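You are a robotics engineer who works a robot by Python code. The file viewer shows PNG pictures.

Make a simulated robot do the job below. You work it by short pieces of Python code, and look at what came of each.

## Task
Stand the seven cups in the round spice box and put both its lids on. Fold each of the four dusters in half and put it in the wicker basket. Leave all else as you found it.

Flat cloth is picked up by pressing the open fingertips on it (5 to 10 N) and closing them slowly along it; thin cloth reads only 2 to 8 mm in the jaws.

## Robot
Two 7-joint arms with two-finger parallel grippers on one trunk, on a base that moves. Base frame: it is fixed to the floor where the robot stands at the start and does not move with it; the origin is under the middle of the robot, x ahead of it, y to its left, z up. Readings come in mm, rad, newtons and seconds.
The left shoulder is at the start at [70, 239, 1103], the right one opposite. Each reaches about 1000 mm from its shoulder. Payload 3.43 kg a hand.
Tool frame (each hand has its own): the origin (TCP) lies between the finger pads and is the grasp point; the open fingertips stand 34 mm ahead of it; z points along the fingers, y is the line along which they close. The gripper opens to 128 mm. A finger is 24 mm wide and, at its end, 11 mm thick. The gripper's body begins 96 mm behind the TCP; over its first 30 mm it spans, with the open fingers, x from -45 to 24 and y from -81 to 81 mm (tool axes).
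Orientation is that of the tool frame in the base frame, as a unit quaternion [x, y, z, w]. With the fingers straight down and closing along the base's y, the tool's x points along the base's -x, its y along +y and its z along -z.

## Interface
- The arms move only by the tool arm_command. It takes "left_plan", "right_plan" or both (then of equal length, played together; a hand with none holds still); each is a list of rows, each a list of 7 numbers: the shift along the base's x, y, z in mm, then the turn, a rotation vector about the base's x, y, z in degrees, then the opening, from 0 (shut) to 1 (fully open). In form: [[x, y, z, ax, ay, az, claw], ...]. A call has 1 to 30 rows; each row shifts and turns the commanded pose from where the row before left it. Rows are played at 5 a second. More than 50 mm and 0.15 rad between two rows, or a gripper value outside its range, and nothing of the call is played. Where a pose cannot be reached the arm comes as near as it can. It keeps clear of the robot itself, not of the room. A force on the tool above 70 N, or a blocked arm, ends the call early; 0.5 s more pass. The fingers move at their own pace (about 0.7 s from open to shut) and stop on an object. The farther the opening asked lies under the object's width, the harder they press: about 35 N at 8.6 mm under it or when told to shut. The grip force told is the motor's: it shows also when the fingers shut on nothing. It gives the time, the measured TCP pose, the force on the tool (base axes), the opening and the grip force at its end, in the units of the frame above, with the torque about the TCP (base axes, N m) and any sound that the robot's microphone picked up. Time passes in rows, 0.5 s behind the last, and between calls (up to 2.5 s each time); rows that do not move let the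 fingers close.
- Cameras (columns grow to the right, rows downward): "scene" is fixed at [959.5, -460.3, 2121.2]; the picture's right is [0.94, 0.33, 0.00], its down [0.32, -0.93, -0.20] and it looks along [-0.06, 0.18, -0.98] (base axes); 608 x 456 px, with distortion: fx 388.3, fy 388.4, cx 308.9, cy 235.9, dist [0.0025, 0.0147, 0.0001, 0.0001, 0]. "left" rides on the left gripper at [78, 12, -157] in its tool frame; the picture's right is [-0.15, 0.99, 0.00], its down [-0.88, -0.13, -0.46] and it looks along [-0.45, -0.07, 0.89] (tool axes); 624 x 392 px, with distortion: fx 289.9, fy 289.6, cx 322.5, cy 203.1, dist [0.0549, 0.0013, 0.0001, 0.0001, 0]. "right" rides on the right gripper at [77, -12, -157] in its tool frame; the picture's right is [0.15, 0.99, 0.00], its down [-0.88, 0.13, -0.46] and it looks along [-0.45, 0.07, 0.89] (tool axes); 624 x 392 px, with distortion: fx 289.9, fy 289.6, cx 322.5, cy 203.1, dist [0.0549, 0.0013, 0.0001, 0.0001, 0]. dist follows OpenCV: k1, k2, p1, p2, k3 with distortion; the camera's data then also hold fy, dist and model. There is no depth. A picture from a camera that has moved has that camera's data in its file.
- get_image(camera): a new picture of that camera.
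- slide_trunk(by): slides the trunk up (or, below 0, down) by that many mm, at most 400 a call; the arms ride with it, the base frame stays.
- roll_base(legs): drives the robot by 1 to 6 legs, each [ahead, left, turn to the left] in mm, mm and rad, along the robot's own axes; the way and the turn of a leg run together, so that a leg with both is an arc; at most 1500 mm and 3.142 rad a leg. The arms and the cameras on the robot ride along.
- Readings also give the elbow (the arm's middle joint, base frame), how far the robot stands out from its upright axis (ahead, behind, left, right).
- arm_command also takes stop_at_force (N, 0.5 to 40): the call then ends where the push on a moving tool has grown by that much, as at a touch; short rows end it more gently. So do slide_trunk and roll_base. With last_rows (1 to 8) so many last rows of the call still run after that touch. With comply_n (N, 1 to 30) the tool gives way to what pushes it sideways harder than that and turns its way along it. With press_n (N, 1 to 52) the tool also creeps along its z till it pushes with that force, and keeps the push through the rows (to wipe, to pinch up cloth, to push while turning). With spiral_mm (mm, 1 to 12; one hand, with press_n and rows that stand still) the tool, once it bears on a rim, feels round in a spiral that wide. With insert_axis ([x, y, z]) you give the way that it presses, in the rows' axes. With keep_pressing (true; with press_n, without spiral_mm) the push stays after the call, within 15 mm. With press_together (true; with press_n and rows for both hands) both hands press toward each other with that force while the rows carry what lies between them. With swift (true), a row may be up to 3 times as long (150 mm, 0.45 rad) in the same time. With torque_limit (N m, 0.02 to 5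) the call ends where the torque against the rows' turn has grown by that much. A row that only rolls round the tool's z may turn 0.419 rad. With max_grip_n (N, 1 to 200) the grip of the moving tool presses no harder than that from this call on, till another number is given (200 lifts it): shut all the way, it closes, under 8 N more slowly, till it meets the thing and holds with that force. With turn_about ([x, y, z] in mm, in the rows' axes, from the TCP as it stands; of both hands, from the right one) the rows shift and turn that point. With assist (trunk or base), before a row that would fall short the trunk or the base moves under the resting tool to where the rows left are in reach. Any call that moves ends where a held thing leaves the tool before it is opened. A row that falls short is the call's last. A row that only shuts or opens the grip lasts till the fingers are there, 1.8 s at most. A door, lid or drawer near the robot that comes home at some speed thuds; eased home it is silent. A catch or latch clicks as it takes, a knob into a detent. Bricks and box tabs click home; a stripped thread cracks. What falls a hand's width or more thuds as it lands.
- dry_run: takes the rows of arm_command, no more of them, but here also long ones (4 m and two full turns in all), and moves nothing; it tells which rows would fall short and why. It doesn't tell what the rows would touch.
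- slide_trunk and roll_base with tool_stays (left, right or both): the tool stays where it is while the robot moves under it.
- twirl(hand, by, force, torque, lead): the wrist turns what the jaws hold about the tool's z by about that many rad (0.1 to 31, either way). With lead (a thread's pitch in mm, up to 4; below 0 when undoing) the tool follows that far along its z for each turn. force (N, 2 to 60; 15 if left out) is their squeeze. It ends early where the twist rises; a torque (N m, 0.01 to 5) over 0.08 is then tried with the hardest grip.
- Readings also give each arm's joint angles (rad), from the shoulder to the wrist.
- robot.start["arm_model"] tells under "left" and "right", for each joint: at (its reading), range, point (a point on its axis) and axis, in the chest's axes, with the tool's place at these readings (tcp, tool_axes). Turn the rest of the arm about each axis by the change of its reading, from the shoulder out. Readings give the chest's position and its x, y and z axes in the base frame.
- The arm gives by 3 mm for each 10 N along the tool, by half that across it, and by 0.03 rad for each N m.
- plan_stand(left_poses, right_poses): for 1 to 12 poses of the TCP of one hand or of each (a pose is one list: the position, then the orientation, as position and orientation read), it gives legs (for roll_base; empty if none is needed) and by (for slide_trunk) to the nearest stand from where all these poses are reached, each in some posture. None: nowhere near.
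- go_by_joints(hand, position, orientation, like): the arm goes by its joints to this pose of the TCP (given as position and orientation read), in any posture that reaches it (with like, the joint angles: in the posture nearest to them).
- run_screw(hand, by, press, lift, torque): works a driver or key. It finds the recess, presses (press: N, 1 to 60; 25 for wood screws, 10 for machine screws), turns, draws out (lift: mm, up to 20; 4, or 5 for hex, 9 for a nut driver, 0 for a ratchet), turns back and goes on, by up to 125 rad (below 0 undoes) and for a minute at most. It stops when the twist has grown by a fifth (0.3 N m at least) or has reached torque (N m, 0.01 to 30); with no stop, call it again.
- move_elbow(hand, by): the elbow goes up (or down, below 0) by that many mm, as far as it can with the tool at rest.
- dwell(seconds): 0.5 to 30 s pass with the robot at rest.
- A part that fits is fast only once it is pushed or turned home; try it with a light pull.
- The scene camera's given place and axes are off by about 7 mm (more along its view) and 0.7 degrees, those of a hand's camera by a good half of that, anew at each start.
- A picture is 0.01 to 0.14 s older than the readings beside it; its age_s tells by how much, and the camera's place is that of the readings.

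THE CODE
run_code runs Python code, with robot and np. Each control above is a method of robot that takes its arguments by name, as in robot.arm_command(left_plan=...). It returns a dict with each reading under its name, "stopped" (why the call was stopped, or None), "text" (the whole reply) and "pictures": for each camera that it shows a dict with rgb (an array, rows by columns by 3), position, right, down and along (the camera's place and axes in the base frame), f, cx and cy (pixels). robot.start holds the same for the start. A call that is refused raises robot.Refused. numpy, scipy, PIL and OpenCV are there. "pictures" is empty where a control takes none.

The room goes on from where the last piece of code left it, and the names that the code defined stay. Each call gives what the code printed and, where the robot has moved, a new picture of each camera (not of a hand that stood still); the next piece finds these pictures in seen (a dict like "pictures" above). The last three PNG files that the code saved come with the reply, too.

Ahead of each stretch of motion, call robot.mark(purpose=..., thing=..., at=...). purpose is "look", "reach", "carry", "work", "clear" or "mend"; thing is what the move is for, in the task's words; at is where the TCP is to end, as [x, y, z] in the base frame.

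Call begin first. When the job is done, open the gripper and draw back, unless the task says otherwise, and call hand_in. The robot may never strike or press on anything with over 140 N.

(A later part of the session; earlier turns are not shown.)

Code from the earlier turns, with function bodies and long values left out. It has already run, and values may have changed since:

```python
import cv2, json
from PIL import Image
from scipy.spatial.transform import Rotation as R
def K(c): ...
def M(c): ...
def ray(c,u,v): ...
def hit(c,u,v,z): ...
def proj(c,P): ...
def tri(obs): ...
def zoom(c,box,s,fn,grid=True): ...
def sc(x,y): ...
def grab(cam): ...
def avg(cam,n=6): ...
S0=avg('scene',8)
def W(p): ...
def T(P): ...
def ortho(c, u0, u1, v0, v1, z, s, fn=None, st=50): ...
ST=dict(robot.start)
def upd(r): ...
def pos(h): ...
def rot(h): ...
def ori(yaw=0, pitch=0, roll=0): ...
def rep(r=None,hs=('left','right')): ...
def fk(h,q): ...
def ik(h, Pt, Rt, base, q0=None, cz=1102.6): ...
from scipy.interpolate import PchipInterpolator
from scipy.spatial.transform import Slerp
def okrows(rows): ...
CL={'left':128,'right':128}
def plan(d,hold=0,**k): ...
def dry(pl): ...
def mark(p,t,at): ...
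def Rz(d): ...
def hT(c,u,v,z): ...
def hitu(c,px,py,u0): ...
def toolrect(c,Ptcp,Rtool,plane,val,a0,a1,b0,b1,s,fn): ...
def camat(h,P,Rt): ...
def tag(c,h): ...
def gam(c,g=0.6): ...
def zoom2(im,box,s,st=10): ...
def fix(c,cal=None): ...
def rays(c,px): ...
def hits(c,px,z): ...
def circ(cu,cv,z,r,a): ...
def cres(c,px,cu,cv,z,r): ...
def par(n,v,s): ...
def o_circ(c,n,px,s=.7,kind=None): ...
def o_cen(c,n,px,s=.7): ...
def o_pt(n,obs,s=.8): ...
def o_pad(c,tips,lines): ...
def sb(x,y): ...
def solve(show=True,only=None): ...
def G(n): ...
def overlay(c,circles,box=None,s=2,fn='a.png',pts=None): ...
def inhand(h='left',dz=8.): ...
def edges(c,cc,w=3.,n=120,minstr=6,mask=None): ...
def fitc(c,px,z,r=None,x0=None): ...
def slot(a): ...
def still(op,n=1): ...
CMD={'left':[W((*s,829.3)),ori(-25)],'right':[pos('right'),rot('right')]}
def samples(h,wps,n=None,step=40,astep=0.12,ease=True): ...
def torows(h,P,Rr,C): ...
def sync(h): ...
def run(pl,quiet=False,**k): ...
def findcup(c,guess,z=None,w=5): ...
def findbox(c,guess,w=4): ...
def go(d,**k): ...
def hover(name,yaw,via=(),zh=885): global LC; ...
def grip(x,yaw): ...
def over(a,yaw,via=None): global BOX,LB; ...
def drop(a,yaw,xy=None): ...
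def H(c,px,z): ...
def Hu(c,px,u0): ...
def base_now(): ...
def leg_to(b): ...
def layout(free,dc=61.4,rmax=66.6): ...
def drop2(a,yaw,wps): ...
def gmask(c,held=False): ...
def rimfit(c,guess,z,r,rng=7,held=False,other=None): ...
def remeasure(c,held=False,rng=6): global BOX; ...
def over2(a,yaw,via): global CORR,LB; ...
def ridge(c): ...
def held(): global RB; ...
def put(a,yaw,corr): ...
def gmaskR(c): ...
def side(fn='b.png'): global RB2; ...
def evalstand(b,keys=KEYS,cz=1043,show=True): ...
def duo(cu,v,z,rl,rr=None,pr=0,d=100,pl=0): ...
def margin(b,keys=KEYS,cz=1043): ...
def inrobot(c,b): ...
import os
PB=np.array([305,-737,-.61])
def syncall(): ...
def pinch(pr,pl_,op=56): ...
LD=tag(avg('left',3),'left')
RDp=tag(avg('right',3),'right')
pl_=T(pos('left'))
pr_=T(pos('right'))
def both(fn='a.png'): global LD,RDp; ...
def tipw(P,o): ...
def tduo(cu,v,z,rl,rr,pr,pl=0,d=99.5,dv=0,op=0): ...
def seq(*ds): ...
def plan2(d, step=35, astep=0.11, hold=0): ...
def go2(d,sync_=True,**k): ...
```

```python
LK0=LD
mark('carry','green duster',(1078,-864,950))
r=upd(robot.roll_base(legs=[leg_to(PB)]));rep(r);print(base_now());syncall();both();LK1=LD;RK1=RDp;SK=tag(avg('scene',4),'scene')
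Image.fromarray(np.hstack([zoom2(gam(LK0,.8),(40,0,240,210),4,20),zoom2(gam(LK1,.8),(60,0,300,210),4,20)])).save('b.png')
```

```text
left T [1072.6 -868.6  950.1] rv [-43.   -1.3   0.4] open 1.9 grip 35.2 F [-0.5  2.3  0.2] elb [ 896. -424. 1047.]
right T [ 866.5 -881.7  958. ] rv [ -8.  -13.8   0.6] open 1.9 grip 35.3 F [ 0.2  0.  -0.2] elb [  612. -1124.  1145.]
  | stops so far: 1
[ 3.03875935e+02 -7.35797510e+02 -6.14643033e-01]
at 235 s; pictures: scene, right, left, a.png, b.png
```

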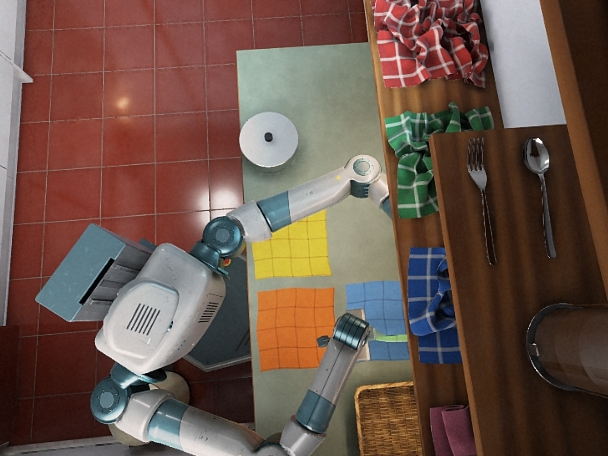

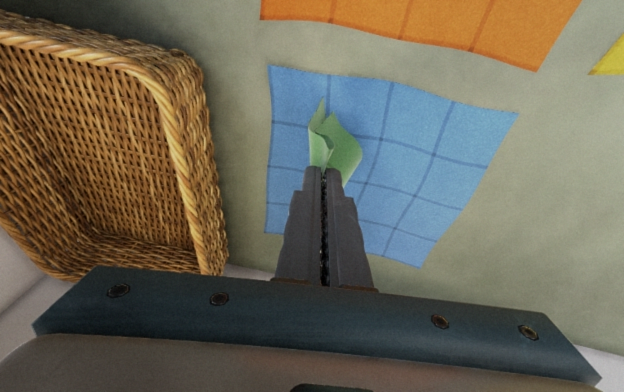

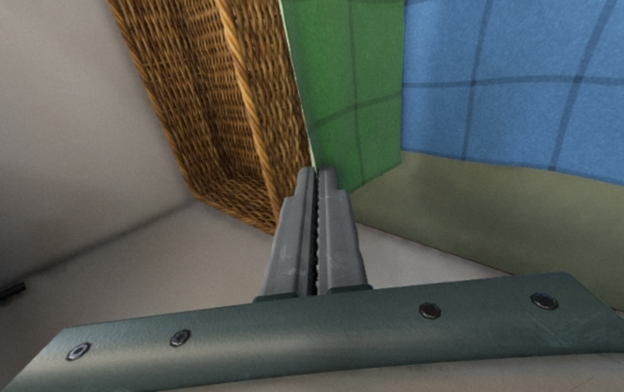

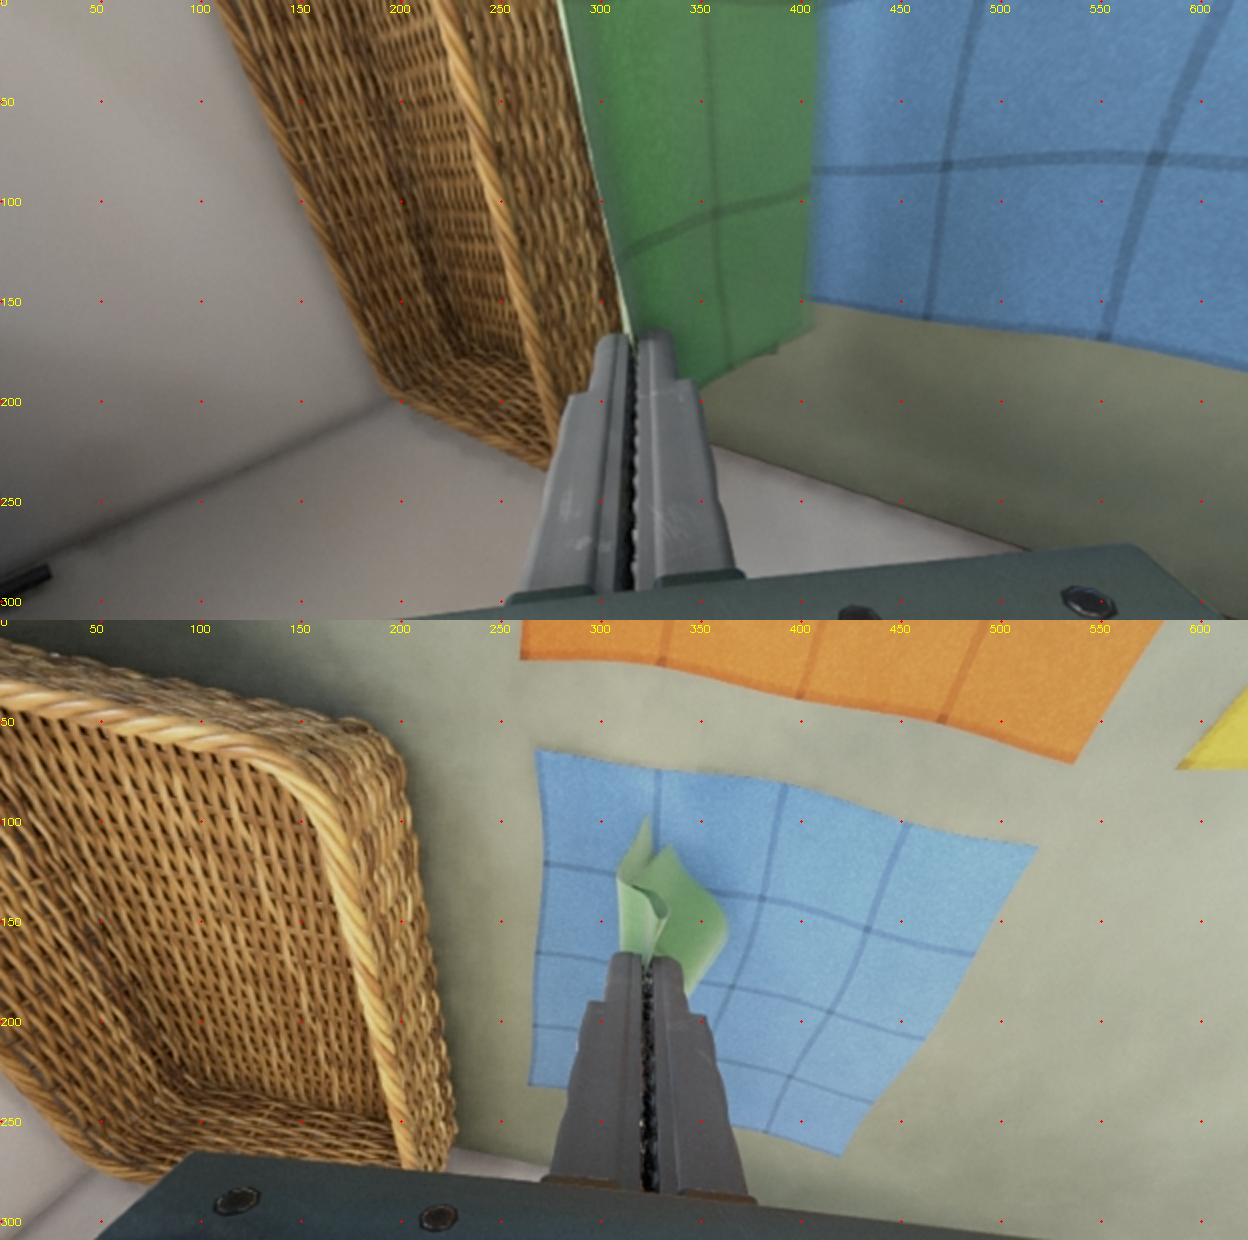

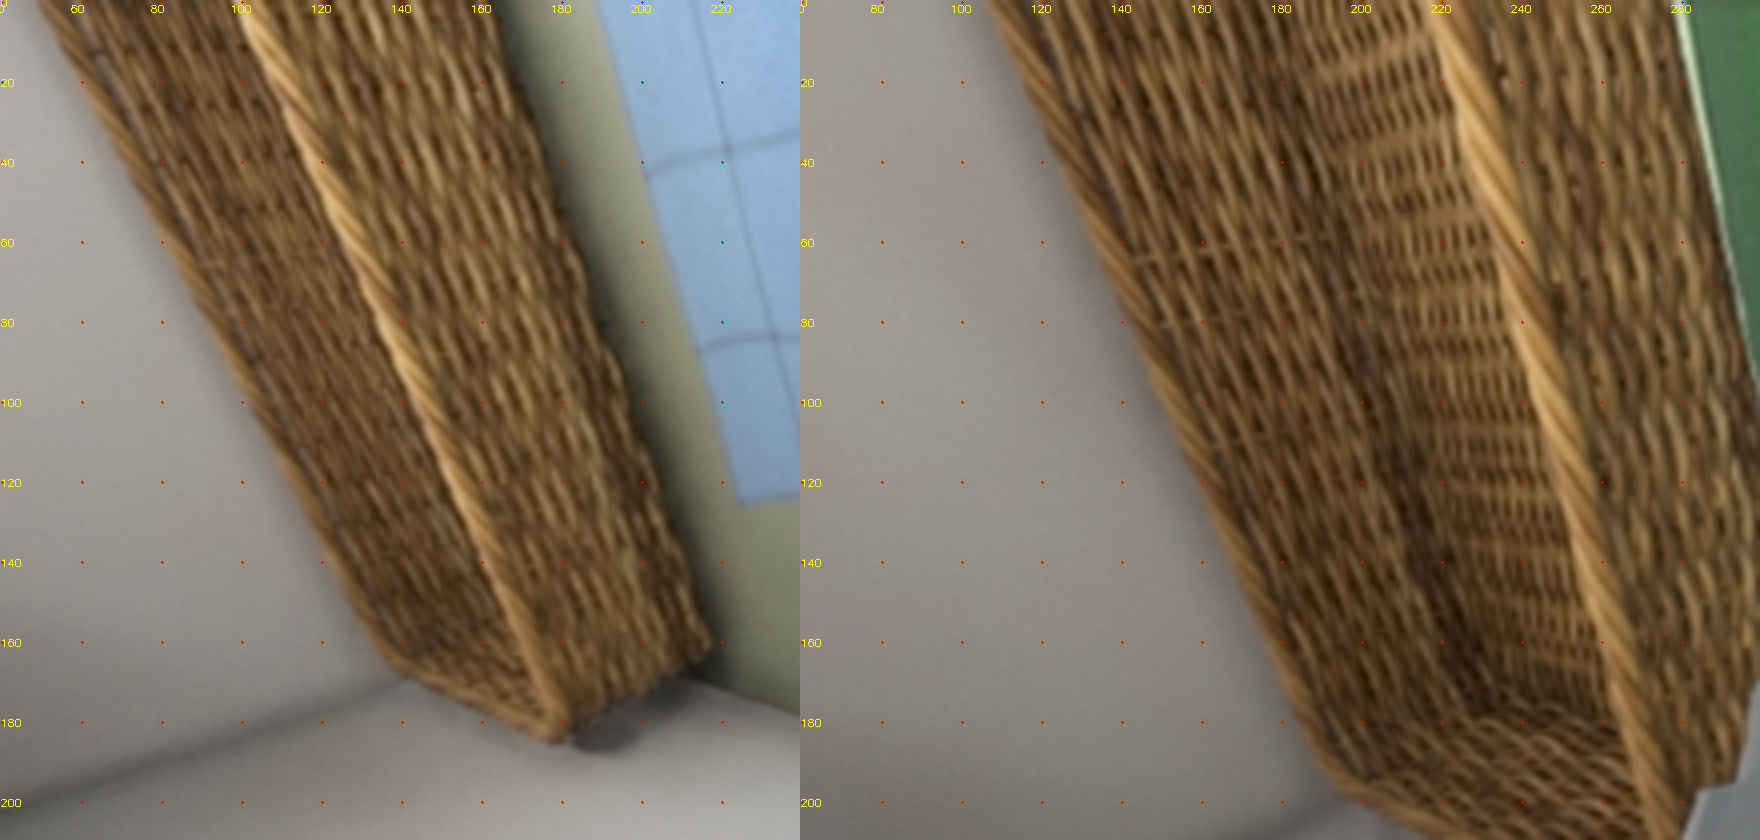

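```python
for z in (860,865,870,875,880):
    print(z,'left rim',H(LK0,[(104,10),(141,90),(172,168)],z)[:,:2].tolist(),H(LK1,[(223,10),(248,100),(272,190)],z)[:,:2].tolist(),H(RK1,[(170,130),(190,210)],z)[:,:2].tolist(),H(S0,[(385,385.3)],z)[:,:2].tolist())
    print('   right rim',H(LK0,[(58,10),(100,90)],z)[:,:2].tolist(),H(LK1,[(115,10),(158,100)],z)[:,:2].tolist(),H(RK1,[(3,220)],z)[:,:2].tolist(),'near',H(RK1,[(10,37),(100,58)],z)[:,:2].tolist(),H(S0,[(358,420)],z)[:,:2].tolist(),'far',H(LK1,[(240,215)],z)[:,:2].tolist())
print('floor edge',H(LK1,[(185,20),(205,100),(226,170)],786).tolist(),H(RK1,[(30,140),(90,232),(150,243)],786).tolist())
print('corner',Hu(LK1,[(150,222),(50,268)],1226).tolist())
```

```text
860 left rim [[916.2, -1091.8], [1033.2, -1085.6], [1186.7, -1101.6]] [[952.3, -1057.2], [1034.8, -1055.1], [1147.3, -1053.4]] [[900.6, -1043.2], [1006.2, -1042.6]] [[935.5, -1033.3]]
   right rim [[881.8, -1363.3], [1034.9, -1360.3]] [[912.2, -1341.0], [1038.3, -1322.2]] [[1104.4, -1323.4]] near [[845.9, -1160.5], [846.3, -1088.6]] [[843.1, -1124.3]] far [[1220.0, -1166.0]]
865 left rim [[918.3, -1075.2], [1032.3, -1069.2], [1181.7, -1084.8]] [[953.3, -1049.3], [1033.7, -1047.3], [1143.3, -1045.7]] [[897.4, -1039.5], [1000.7, -1038.9]] [[934.6, -1032.4]]
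   right rim [[884.8, -1339.6], [1033.9, -1336.7]] [[914.3, -1325.8], [1037.1, -1307.4]] [[1096.8, -1313.8]] near [[843.8, -1154.4], [844.2, -1084.0]] [[842.5, -1123.0]] far [[1214.1, -1155.3]]
870 left rim [[920.4, -1058.7], [1031.3, -1052.8], [1176.7, -1068.0]] [[954.4, -1041.5], [1032.6, -1039.5], [1139.2, -1037.9]] [[894.1, -1035.9], [995.2, -1035.3]] [[933.6, -1031.5]]
   right rim [[887.8, -1316.0], [1032.9, -1313.2]] [[916.4, -1310.5], [1035.9, -1292.7]] [[1089.2, -1304.2]] near [[841.7, -1148.2], [842.1, -1079.4]] [[842.0, -1121.7]] far [[1208.1, -1144.6]]
875 left rim [[922.5, -1042.1], [1030.4, -1036.4], [1171.8, -1051.1]] [[955.4, -1033.7], [1031.4, -1031.7], [1135.1, -1030.2]] [[890.9, -1032.3], [989.7, -1031.7]] [[932.7, -1030.5]]
   right rim [[890.8, -1292.3], [1031.9, -1289.6]] [[918.4, -1295.3], [1034.7, -1277.9]] [[1081.6, -1294.6]] near [[839.6, -1142.1], [840.0, -1074.8]] [[841.4, -1120.5]] far [[1202.1, -1134.0]]
880 left rim [[924.6, -1025.5], [1029.4, -1020.0], [1166.8, -1034.3]] [[956.4, -1025.8], [1030.3, -1023.9], [1131.1, -1022.4]] [[887.6, -1028.6], [984.1, -1028.1]] [[931.7, -1029.6]]
   right rim [[893.8, -1268.7], [1030.9, -1266.0]] [[920.5, -1280.0], [1033.5, -1263.1]] [[1074.0, -1284.9]] near [[837.5, -1135.9], [837.9, -1070.2]] [[840.8, -1119.2]] far [[1196.1, -1123.3]]
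floor edge [[933.4, -1286.7, 786.0], [1053.1, -1310.4, 786.0], [1194.7, -1320.2, 786.0]] [[1013.3, -1307.8, 786.0], [1200.6, -1301.4, 786.0], [1196.8, -1189.7, 786.0]]
corner [[1226.0, -1310.3, 955.8], [1226.0, -1306.7, 1092.3]]
at 235 s; pictures: none, as the robot has not moved
```

```python
CU=1000
RIM=tduo(CU,-1060,928,-43,-27,14,pl=5);INN=tduo(CU,-1235,922,-44,-42,8,pl=7)
MID=tduo(CU,-1205,885,-39,-37,5,pl=6);END=tduo(CU,-1118,803,-24,-24,0,pl=3)
for h in('left','right'):
    q=ST[h+'_joint angles']
    for d in (RIM,INN,MID,END):
        e,q,el=ik(h,d[h][0],d[h][1],base_now(),q0=q,cz=1056.4);print(h,e,q,el)
syncall();print(robot.dry_run(**plan2(seq(RIM,INN,MID,END),step=35))['text'])
mark('carry','green duster',END['left'][0])
r=go2(seq(RIM,tduo(CU,-1150,926,-43,-35,11,pl=6)),step=32);both()
```

```text
left 0.0 [ 1.54  0.68 -1.33  1.27  1.68 -1.05  1.2 ] [ 925. -582. 1057.]
left 0.0 [ 1.58  0.22 -1.34  0.69  1.66 -0.99  1.06] [ 879. -771. 1068.]
left 0.0 [ 1.55  0.27 -1.37  0.75  1.65 -1.04  1.07] [ 887. -755. 1058.]
left 0.0 [ 1.52  0.34 -1.46  0.81  1.63 -1.21  1.07] [ 898. -727. 1041.]
right 0.0 [ 1.82 -0.04 -1.63  1.42 -1.81  1.71 -2.4 ] [  585. -1169.  1163.]
right 0.0 [ 1.83  0.06 -1.82  1.29 -1.95  1.69 -2.63] [  563. -1207.  1159.]
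right 0.0 [ 1.77  0.02 -1.8   1.24 -1.89  1.7  -2.61] [  577. -1194.  1138.]
right 0.0 [ 1.65 -0.07 -1.73  1.13 -1.78  1.68 -2.57] [  602. -1163.  1085.]
every row is in reach
left T [ 1095.7 -1126.8   950.4] rv [-43.1  -5.9   2.3] open 1.9 grip 35.0 F [-0.   2.6  0.2] elb [ 916. -667. 1060.]
right T [  893.9 -1131.1   953. ] rv [-34.7 -10.7   3.3] open 1.9 grip 34.6 F [-0.6  1.3 -1.3] elb [  570. -1195.  1167.]
  | left joints allow a turn about the tool's z of: [4.189, -1.745]
  | right joints allow a turn about the tool's z of: [5.585, -0.524]
  | stops so far: 1
at 239 s; pictures: scene, right, left, a.png
```

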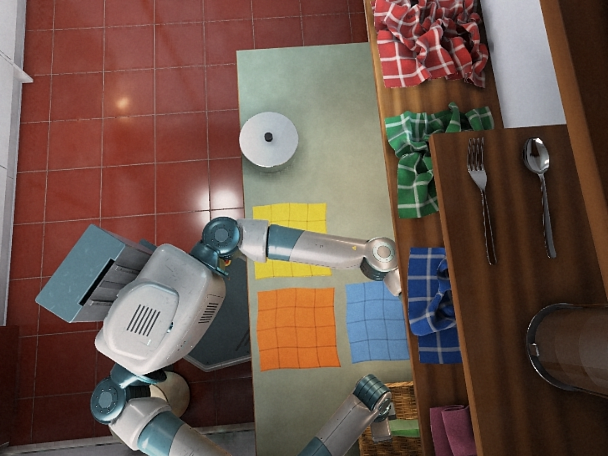

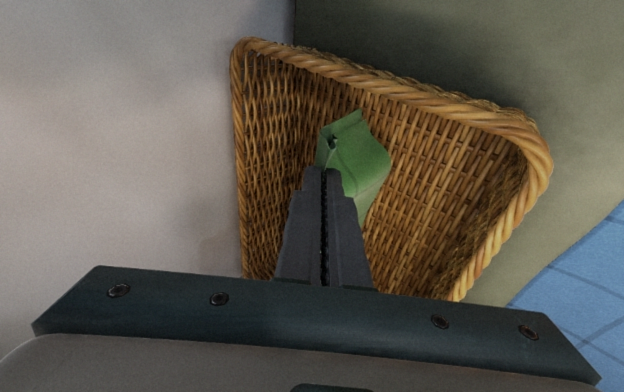

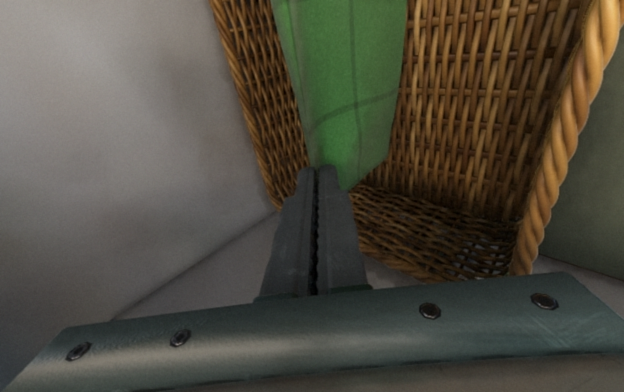

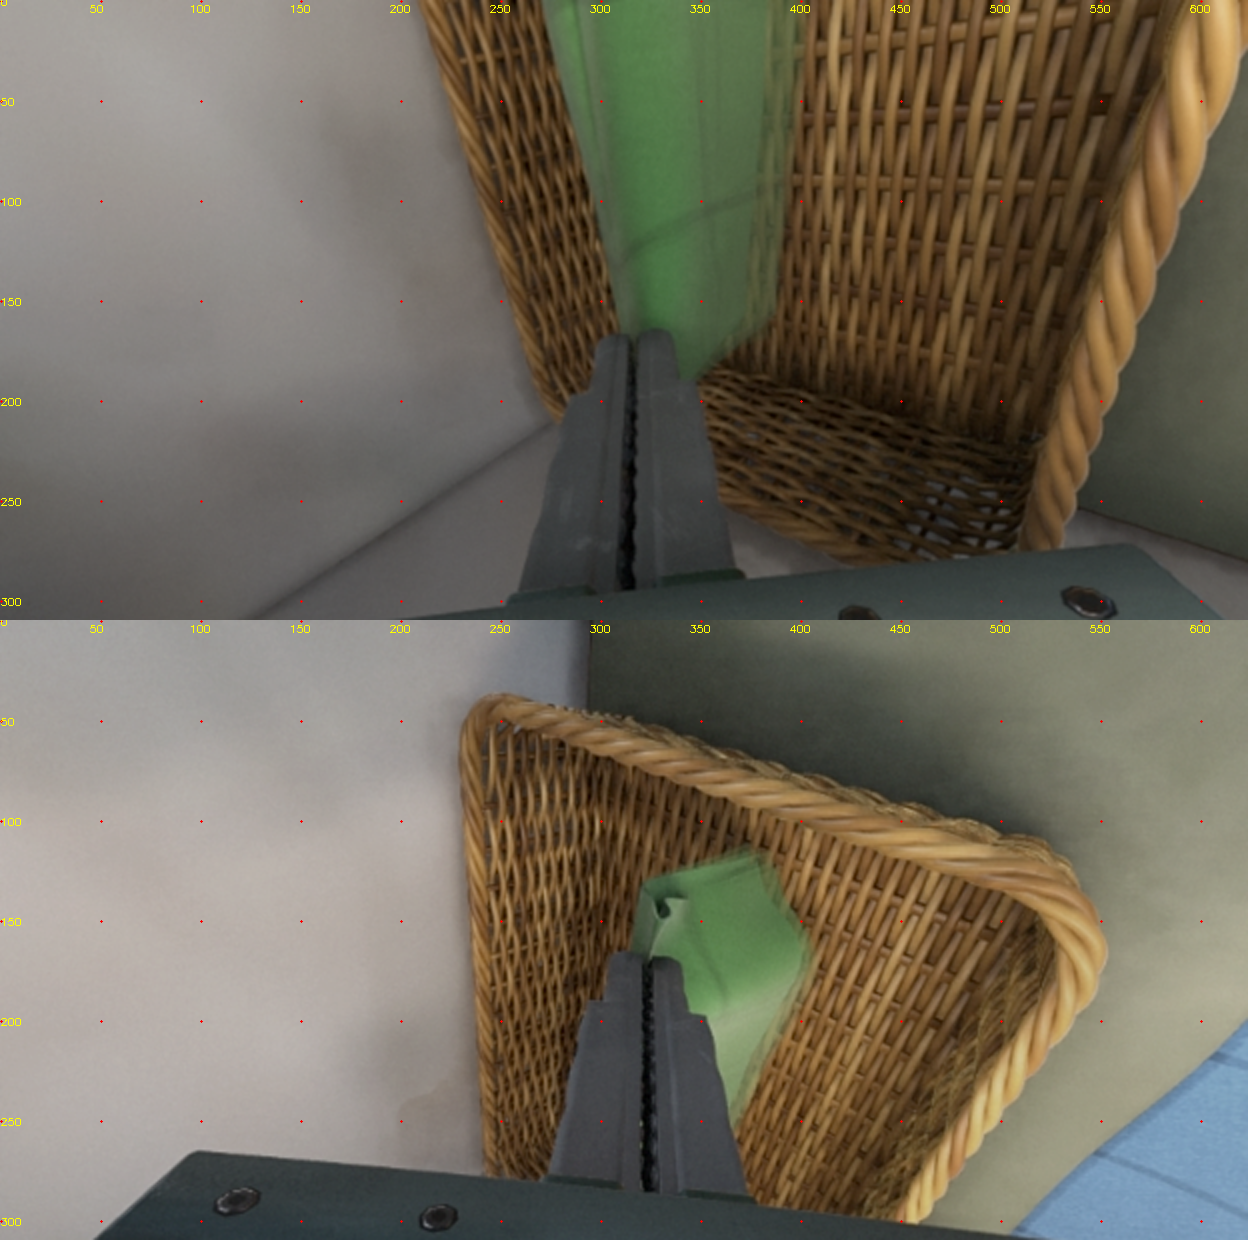

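```python
def ncc(c1,c2,box,zs,s=1.):
    o=[]
    for z in zs:
        a,b=[cv2.cvtColor(ortho(fix(c),*box,z,s),cv2.COLOR_RGB2GRAY).astype(float) for c in(c1,c2)]
        a=cv2.GaussianBlur(a,(0,0),1)-cv2.GaussianBlur(a,(0,0),8);b=cv2.GaussianBlur(b,(0,0),1)-cv2.GaussianBlur(b,(0,0),8)
        o.append(round(float((a*b).sum()/np.sqrt((a*a).sum()*(b*b).sum())),2))
    return dict(zip(zs,o))
zs=list(range(778,806,2))
print(ncc(LD,RDp,(1030,1130,-1125,-1065),zs));print(ncc(RK1,RDp,(870,920,-1250,-1200),zs));print(ncc(RK1,LD,(1020,1130,-1140,-1110),zs))
ortho(fix(LD),820,1230,-1330,-1000,790,1.8,'a.png');ortho(fix(RDp),820,1230,-1330,-1000,790,1.8,'b.png')
Image.fromarray(np.hstack([np.array(Image.open(f)) for f in('a.png','b.png')])).save('d.png');os.remove('a.png');os.remove('b.png')
print('table right end',H(RDp,[(294,10),(294,38)],778.5))
```

```text
{778: -0.15, 780: 0.0, 782: 0.19, 784: 0.37, 786: 0.51, 788: 0.6, 790: 0.65, 792: 0.66, 794: 0.61, 796: 0.51, 798: 0.36, 800: 0.21, 802: 0.07, 804: -0.02}
{778: -0.48, 780: -0.31, 782: -0.02, 784: 0.26, 786: 0.33, 788: 0.27, 790: 0.09, 792: -0.16, 794: -0.29, 796: -0.28, 798: -0.01, 800: 0.32, 802: 0.47, 804: 0.41}
{778: 0.4, 780: 0.66, 782: 0.87, 784: 0.83, 786: 0.59, 788: 0.29, 790: 0.03, 792: -0.15, 794: -0.29, 796: -0.41, 798: -0.47, 800: -0.47, 802: -0.37, 804: -0.35}
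table right end [[  823.3 -1308.    778.5]
 [  849.2 -1305.6   778.5]]
at 239 s; pictures: d.png
```

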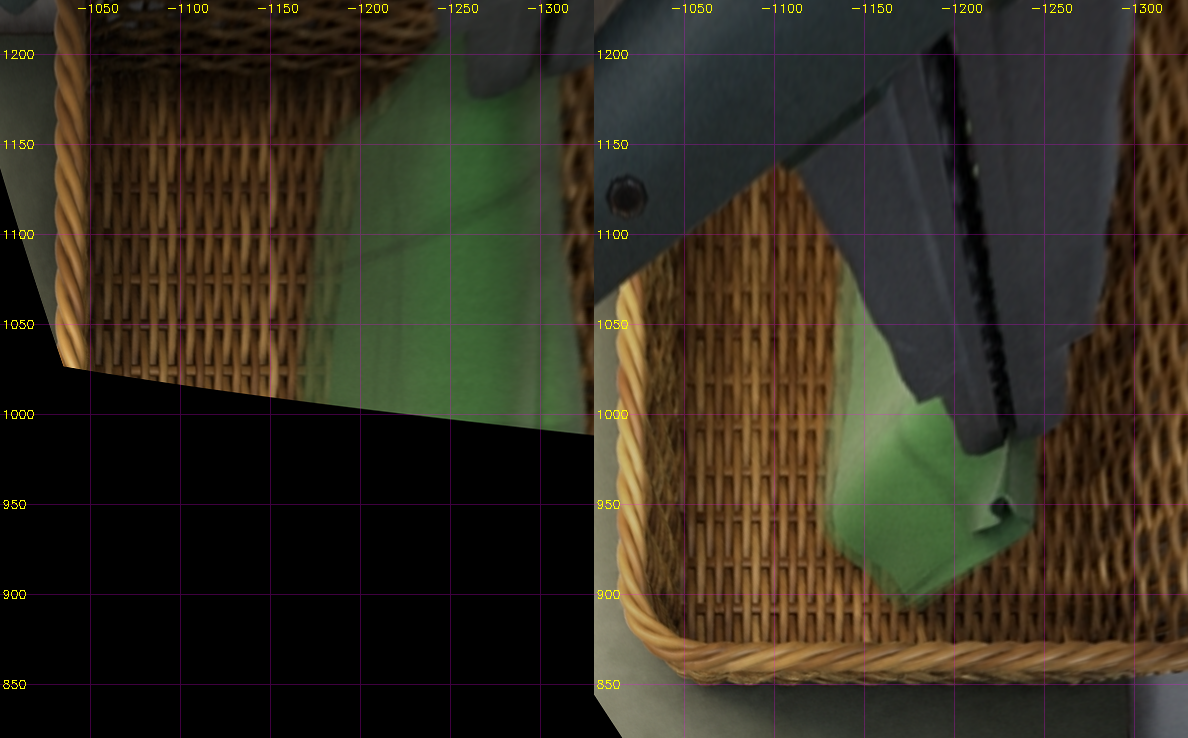

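```python
INN=tduo(CU,-1235,912,-44,-43,-1,pl=6,d=100)
MID=tduo(CU,-1205,882,-39,-38,-1,pl=5,d=100);END=tduo(CU,-1115,799,-24,-24,0,pl=3,d=100)
for h in('left','right'):
    q=ST[h+'_joint angles']
    for d in (INN,MID,END):
        e,q,el=ik(h,d[h][0],d[h][1],base_now(),q0=q,cz=1056.4);print(h,e,q,el)
r=go2(seq(INN),step=16)
def both1(fn='a.png'):
    global LD,RDp
    LD=tag(grab('left'),'left');RDp=tag(grab('right'),'right')
    Image.fromarray(np.vstack([zoom2(gam(LD,.7),(0,0,624,310),2,50),zoom2(gam(RDp,.7),(0,0,624,310),2,50)])).save(fn)
both1()
```

```text
left 0.0 [ 1.55  0.21 -1.29  0.66  1.65 -1.01  1.02] [ 877. -776. 1060.]
left 0.0 [ 1.54  0.25 -1.32  0.71  1.64 -1.07  1.04] [ 884. -760. 1053.]
left 0.0 [ 1.5   0.34 -1.43  0.82  1.6  -1.22  1.07] [ 899. -724. 1034.]
right 0.0 [ 1.79 -0.04 -1.84  1.08 -1.9   1.78 -2.71] [  590. -1169.  1144.]
right 0.0 [ 1.75 -0.05 -1.81  1.09 -1.87  1.77 -2.67] [  594. -1168.  1129.]
right 0.0 [ 1.63 -0.07 -1.72  1.14 -1.79  1.69 -2.56] [  603. -1163.  1080.]
left T [ 1097.1 -1212.5   936.8] rv [-43.9  -5.7   2.1] open 1.9 grip 35.5 F [0.4 3.  0.7] elb [ 881. -769. 1062.]
right T [  900.9 -1211.9   936.7] rv [-43.4   1.   -0.3] open 1.9 grip 35.1 F [-0.9  1.7 -1. ] elb [  588. -1169.  1158.]
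  | left joints allow a turn about the tool's z of: [4.014, -1.92]
  | right joints allow a turn about the tool's z of: [5.76, -0.349]
  | stops so far: 1
at 243 s; pictures: scene, right, left, a.png
```

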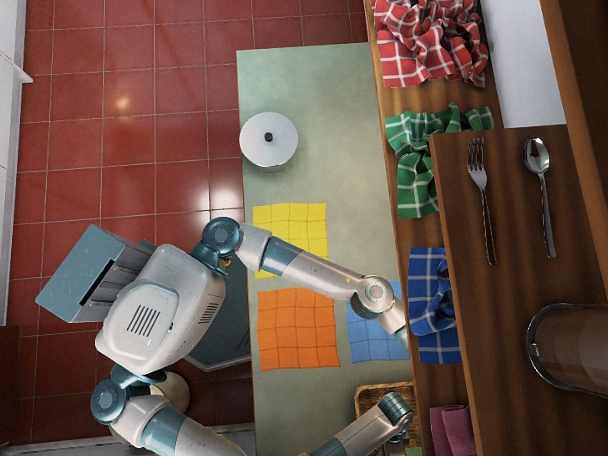

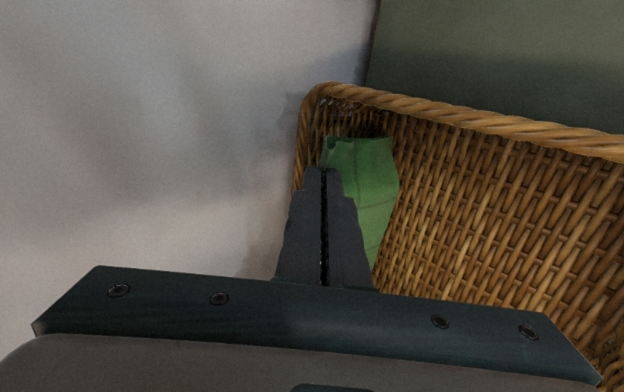

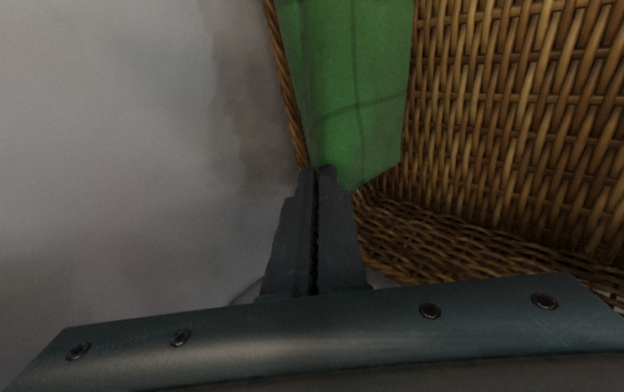

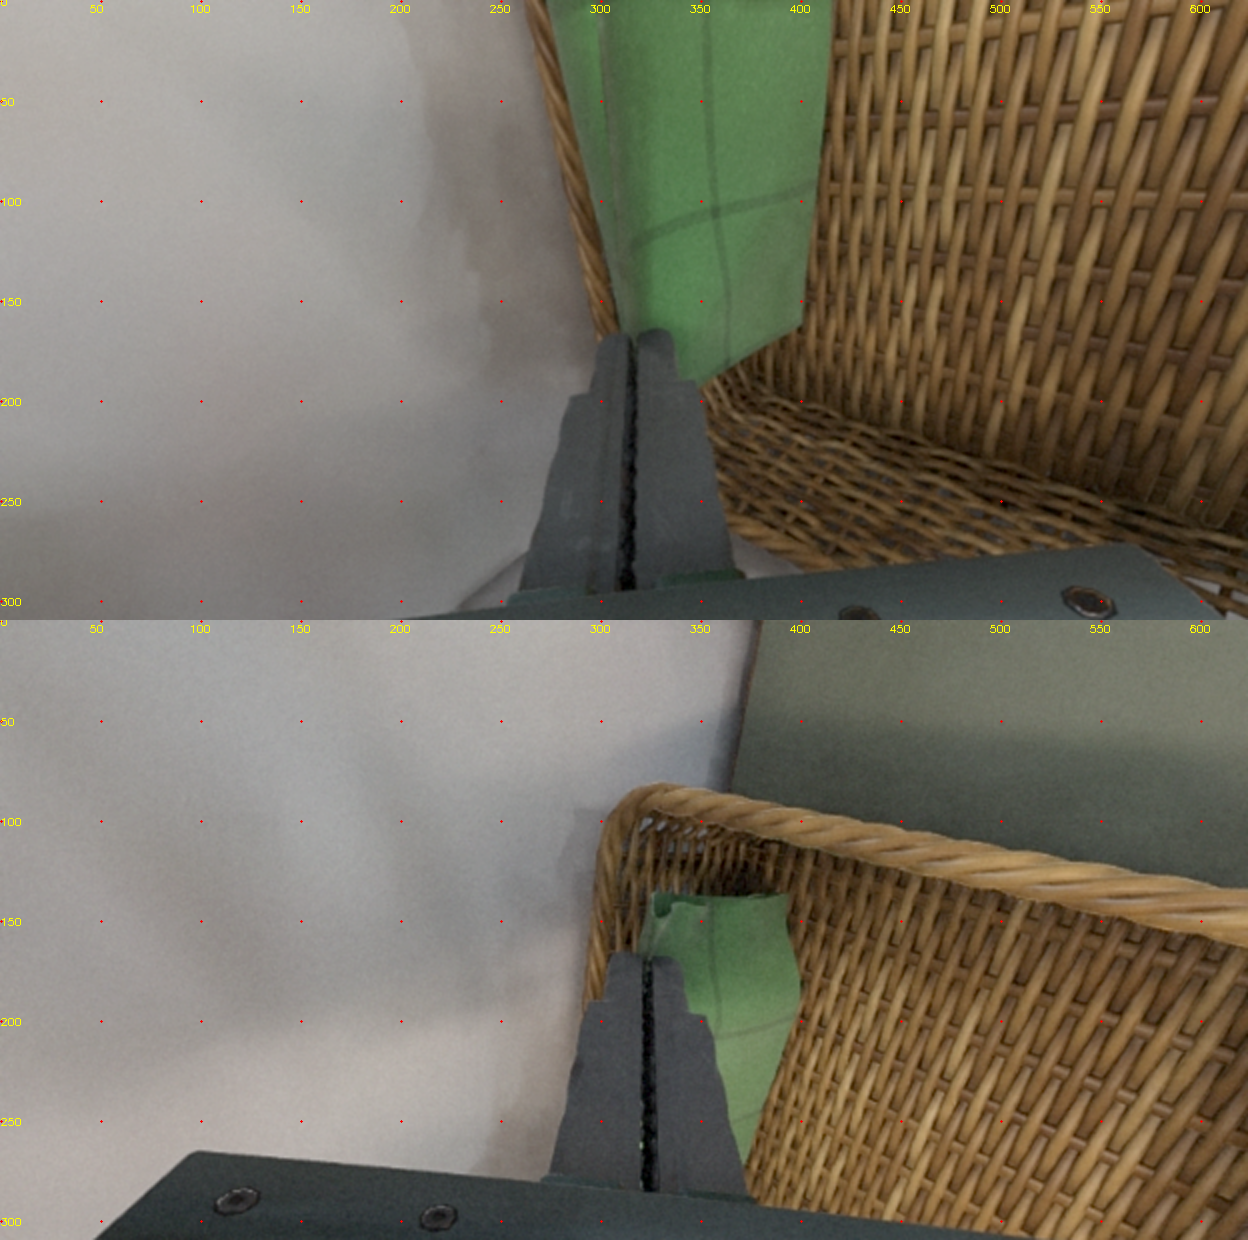

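```python
syncall();pl=plan2(seq(tduo(CU,-1205,888,-39,-38,-1,pl=5,d=100),END),step=14)
r=run(pl,stop_at_force=8);both1();print(T(pos('left')+34*rot('left').apply([0,0,1])),T(pos('right')+34*rot('right').apply([0,0,1])))
def basketview(z=790):
    ortho(fix(LD),820,1230,-1330,-1000,z,1.8,'x1.png');ortho(fix(RDp),820,1230,-1330,-1000,z,1.8,'x2.png');ortho(fix(tag(avg('scene',3),'scene')),820,1230,-1330,-1000,z,1.8,'x3.png')
    Image.fromarray((255*(np.hstack([np.array(Image.open(f)) for f in('x1.png','x2.png','x3.png')])/255.)**.7).astype(np.uint8)).save('d.png');[os.remove(f) for f in('x1.png','x2.png','x3.png')]
basketview()
```

```text
left T [ 1098.1 -1100.8   829.9] rv [-24.1  -2.6   1. ] open 1.9 grip 34.7 F [0.3 1.2 0.4] elb [ 902. -716. 1037.]
right T [  899.3 -1100.9   830.1] rv [-23.6   0.1  -0.1] open 1.9 grip 34.9 F [-0.5  0.2 -0.4] elb [  601. -1165.  1096.]
  | left joints allow a turn about the tool's z of: [4.014, -1.92]
  | right joints allow a turn about the tool's z of: [5.585, -0.349]
  | stops so far: 1
[ 1099.75453292 -1114.72167727   798.90750752] [  899.25284631 -1114.52713588   798.93588191]
at 250 s; pictures: scene, right, left, a.png, d.png
```

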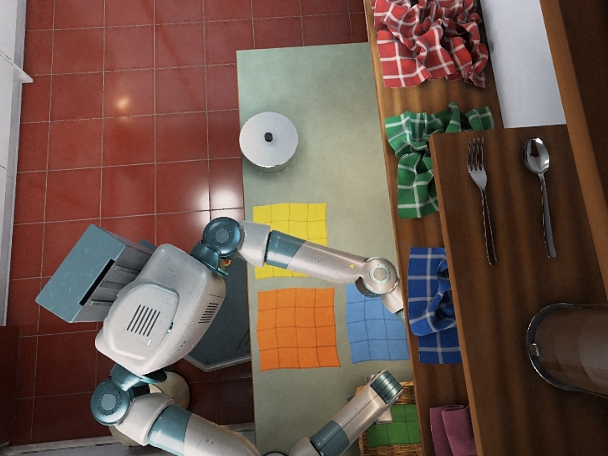

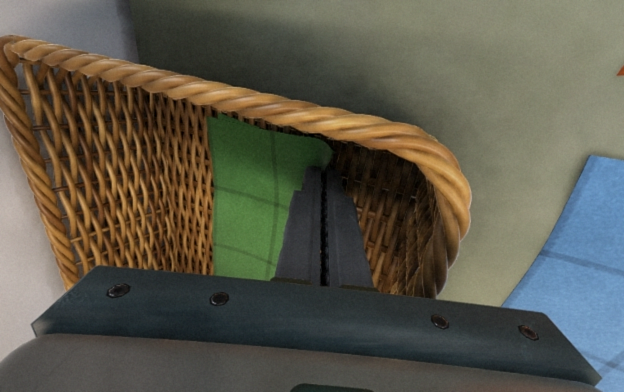

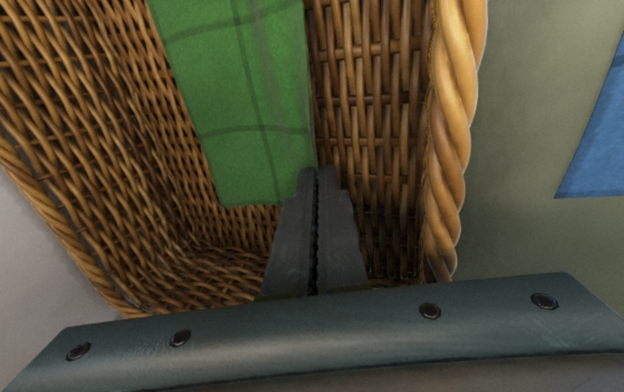

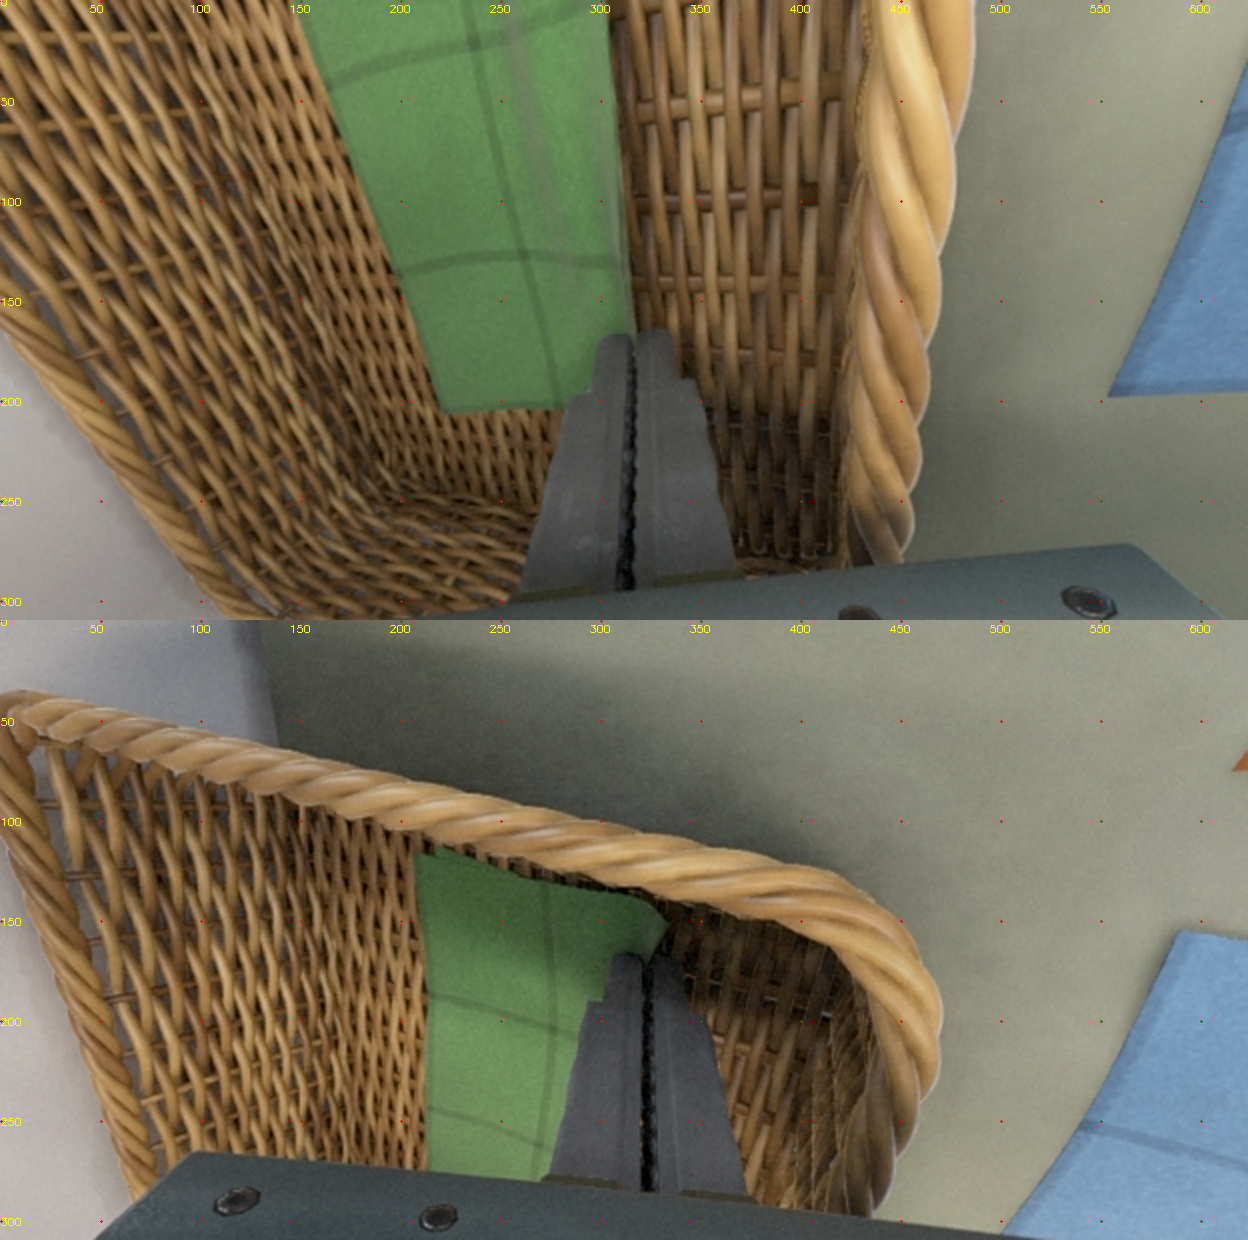

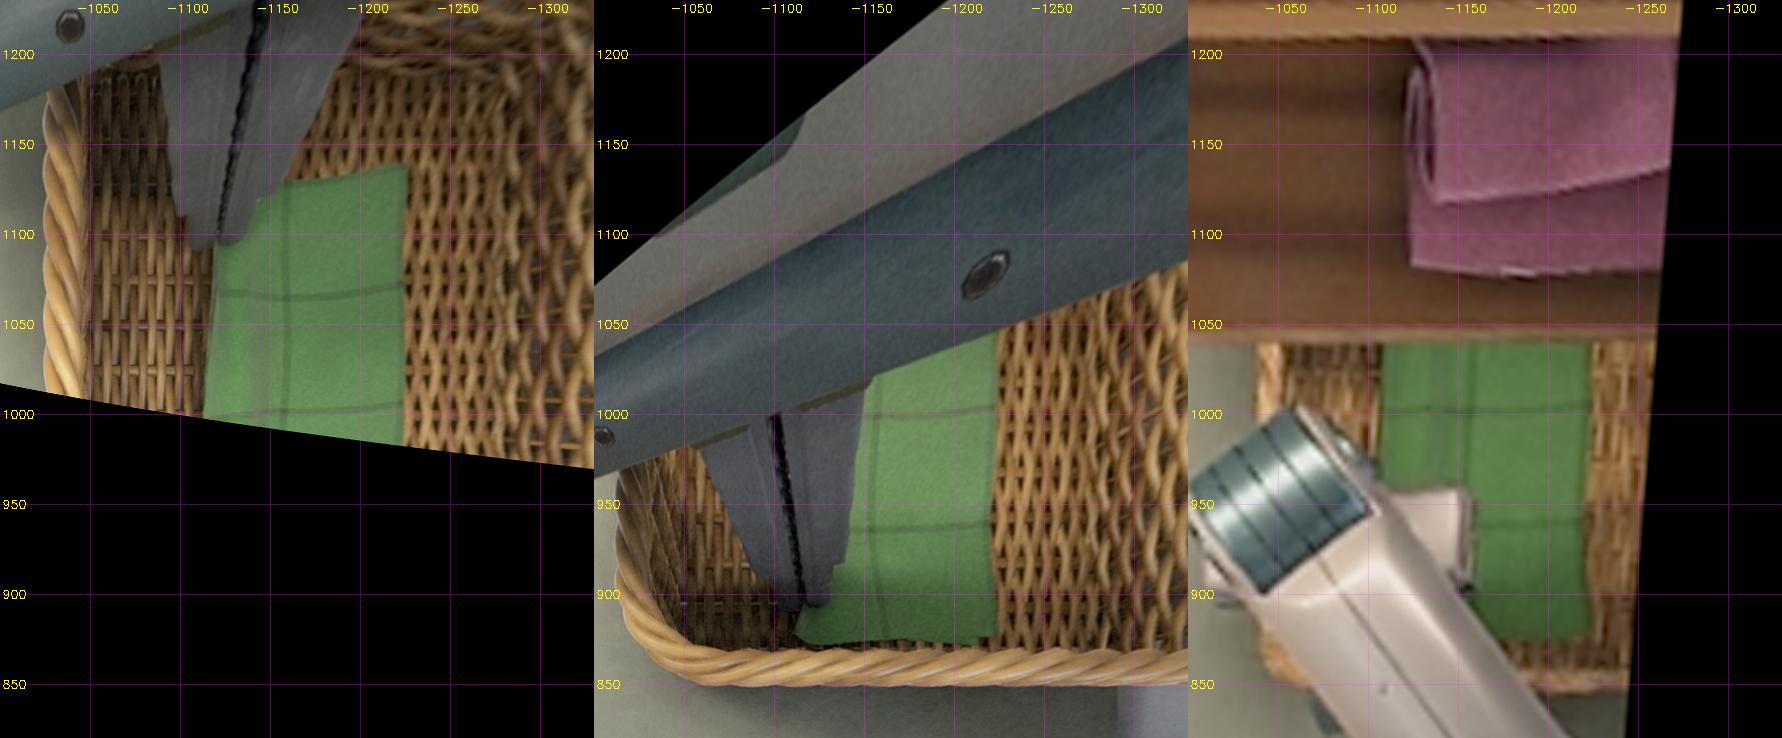

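```python
def release(zend,vend=-1115):
    OUT=tduo(CU,-1074,903,-34,-30,6,pl=3,d=100,op=28);mark('clear','duster',OUT['left'][0])
    rows=[[0,0,0,0,0,0,12/128],[0,0,0,0,0,0,26/128]];run({'left_plan':rows,'right_plan':rows},quiet=True)
    go2(seq(tduo(CU,vend+22,zend+45,-25,-25,1,pl=3,d=100,op=26),OUT),step=20)
    both1();basketview()
release(799)
```

```text
left T [ 1098.4 -1054.4   931.2] rv [-34.2  -2.9   1.2] open 28.9 grip 0.0 F [ 0.1  2.  -0.2] elb [ 922. -629. 1065.]
right T [  896.8 -1056.7   932.6] rv [-30.1  -5.7   1.5] open 28.9 grip 0.0 F [-0.7  0.6 -1.4] elb [  600. -1141.  1164.]
  | left joints allow a turn about the tool's z of: [4.014, -1.92]
  | right joints allow a turn about the tool's z of: [5.411, -0.524]
  | stops so far: 1
at 253 s; pictures: scene, right, left, a.png, d.png
```

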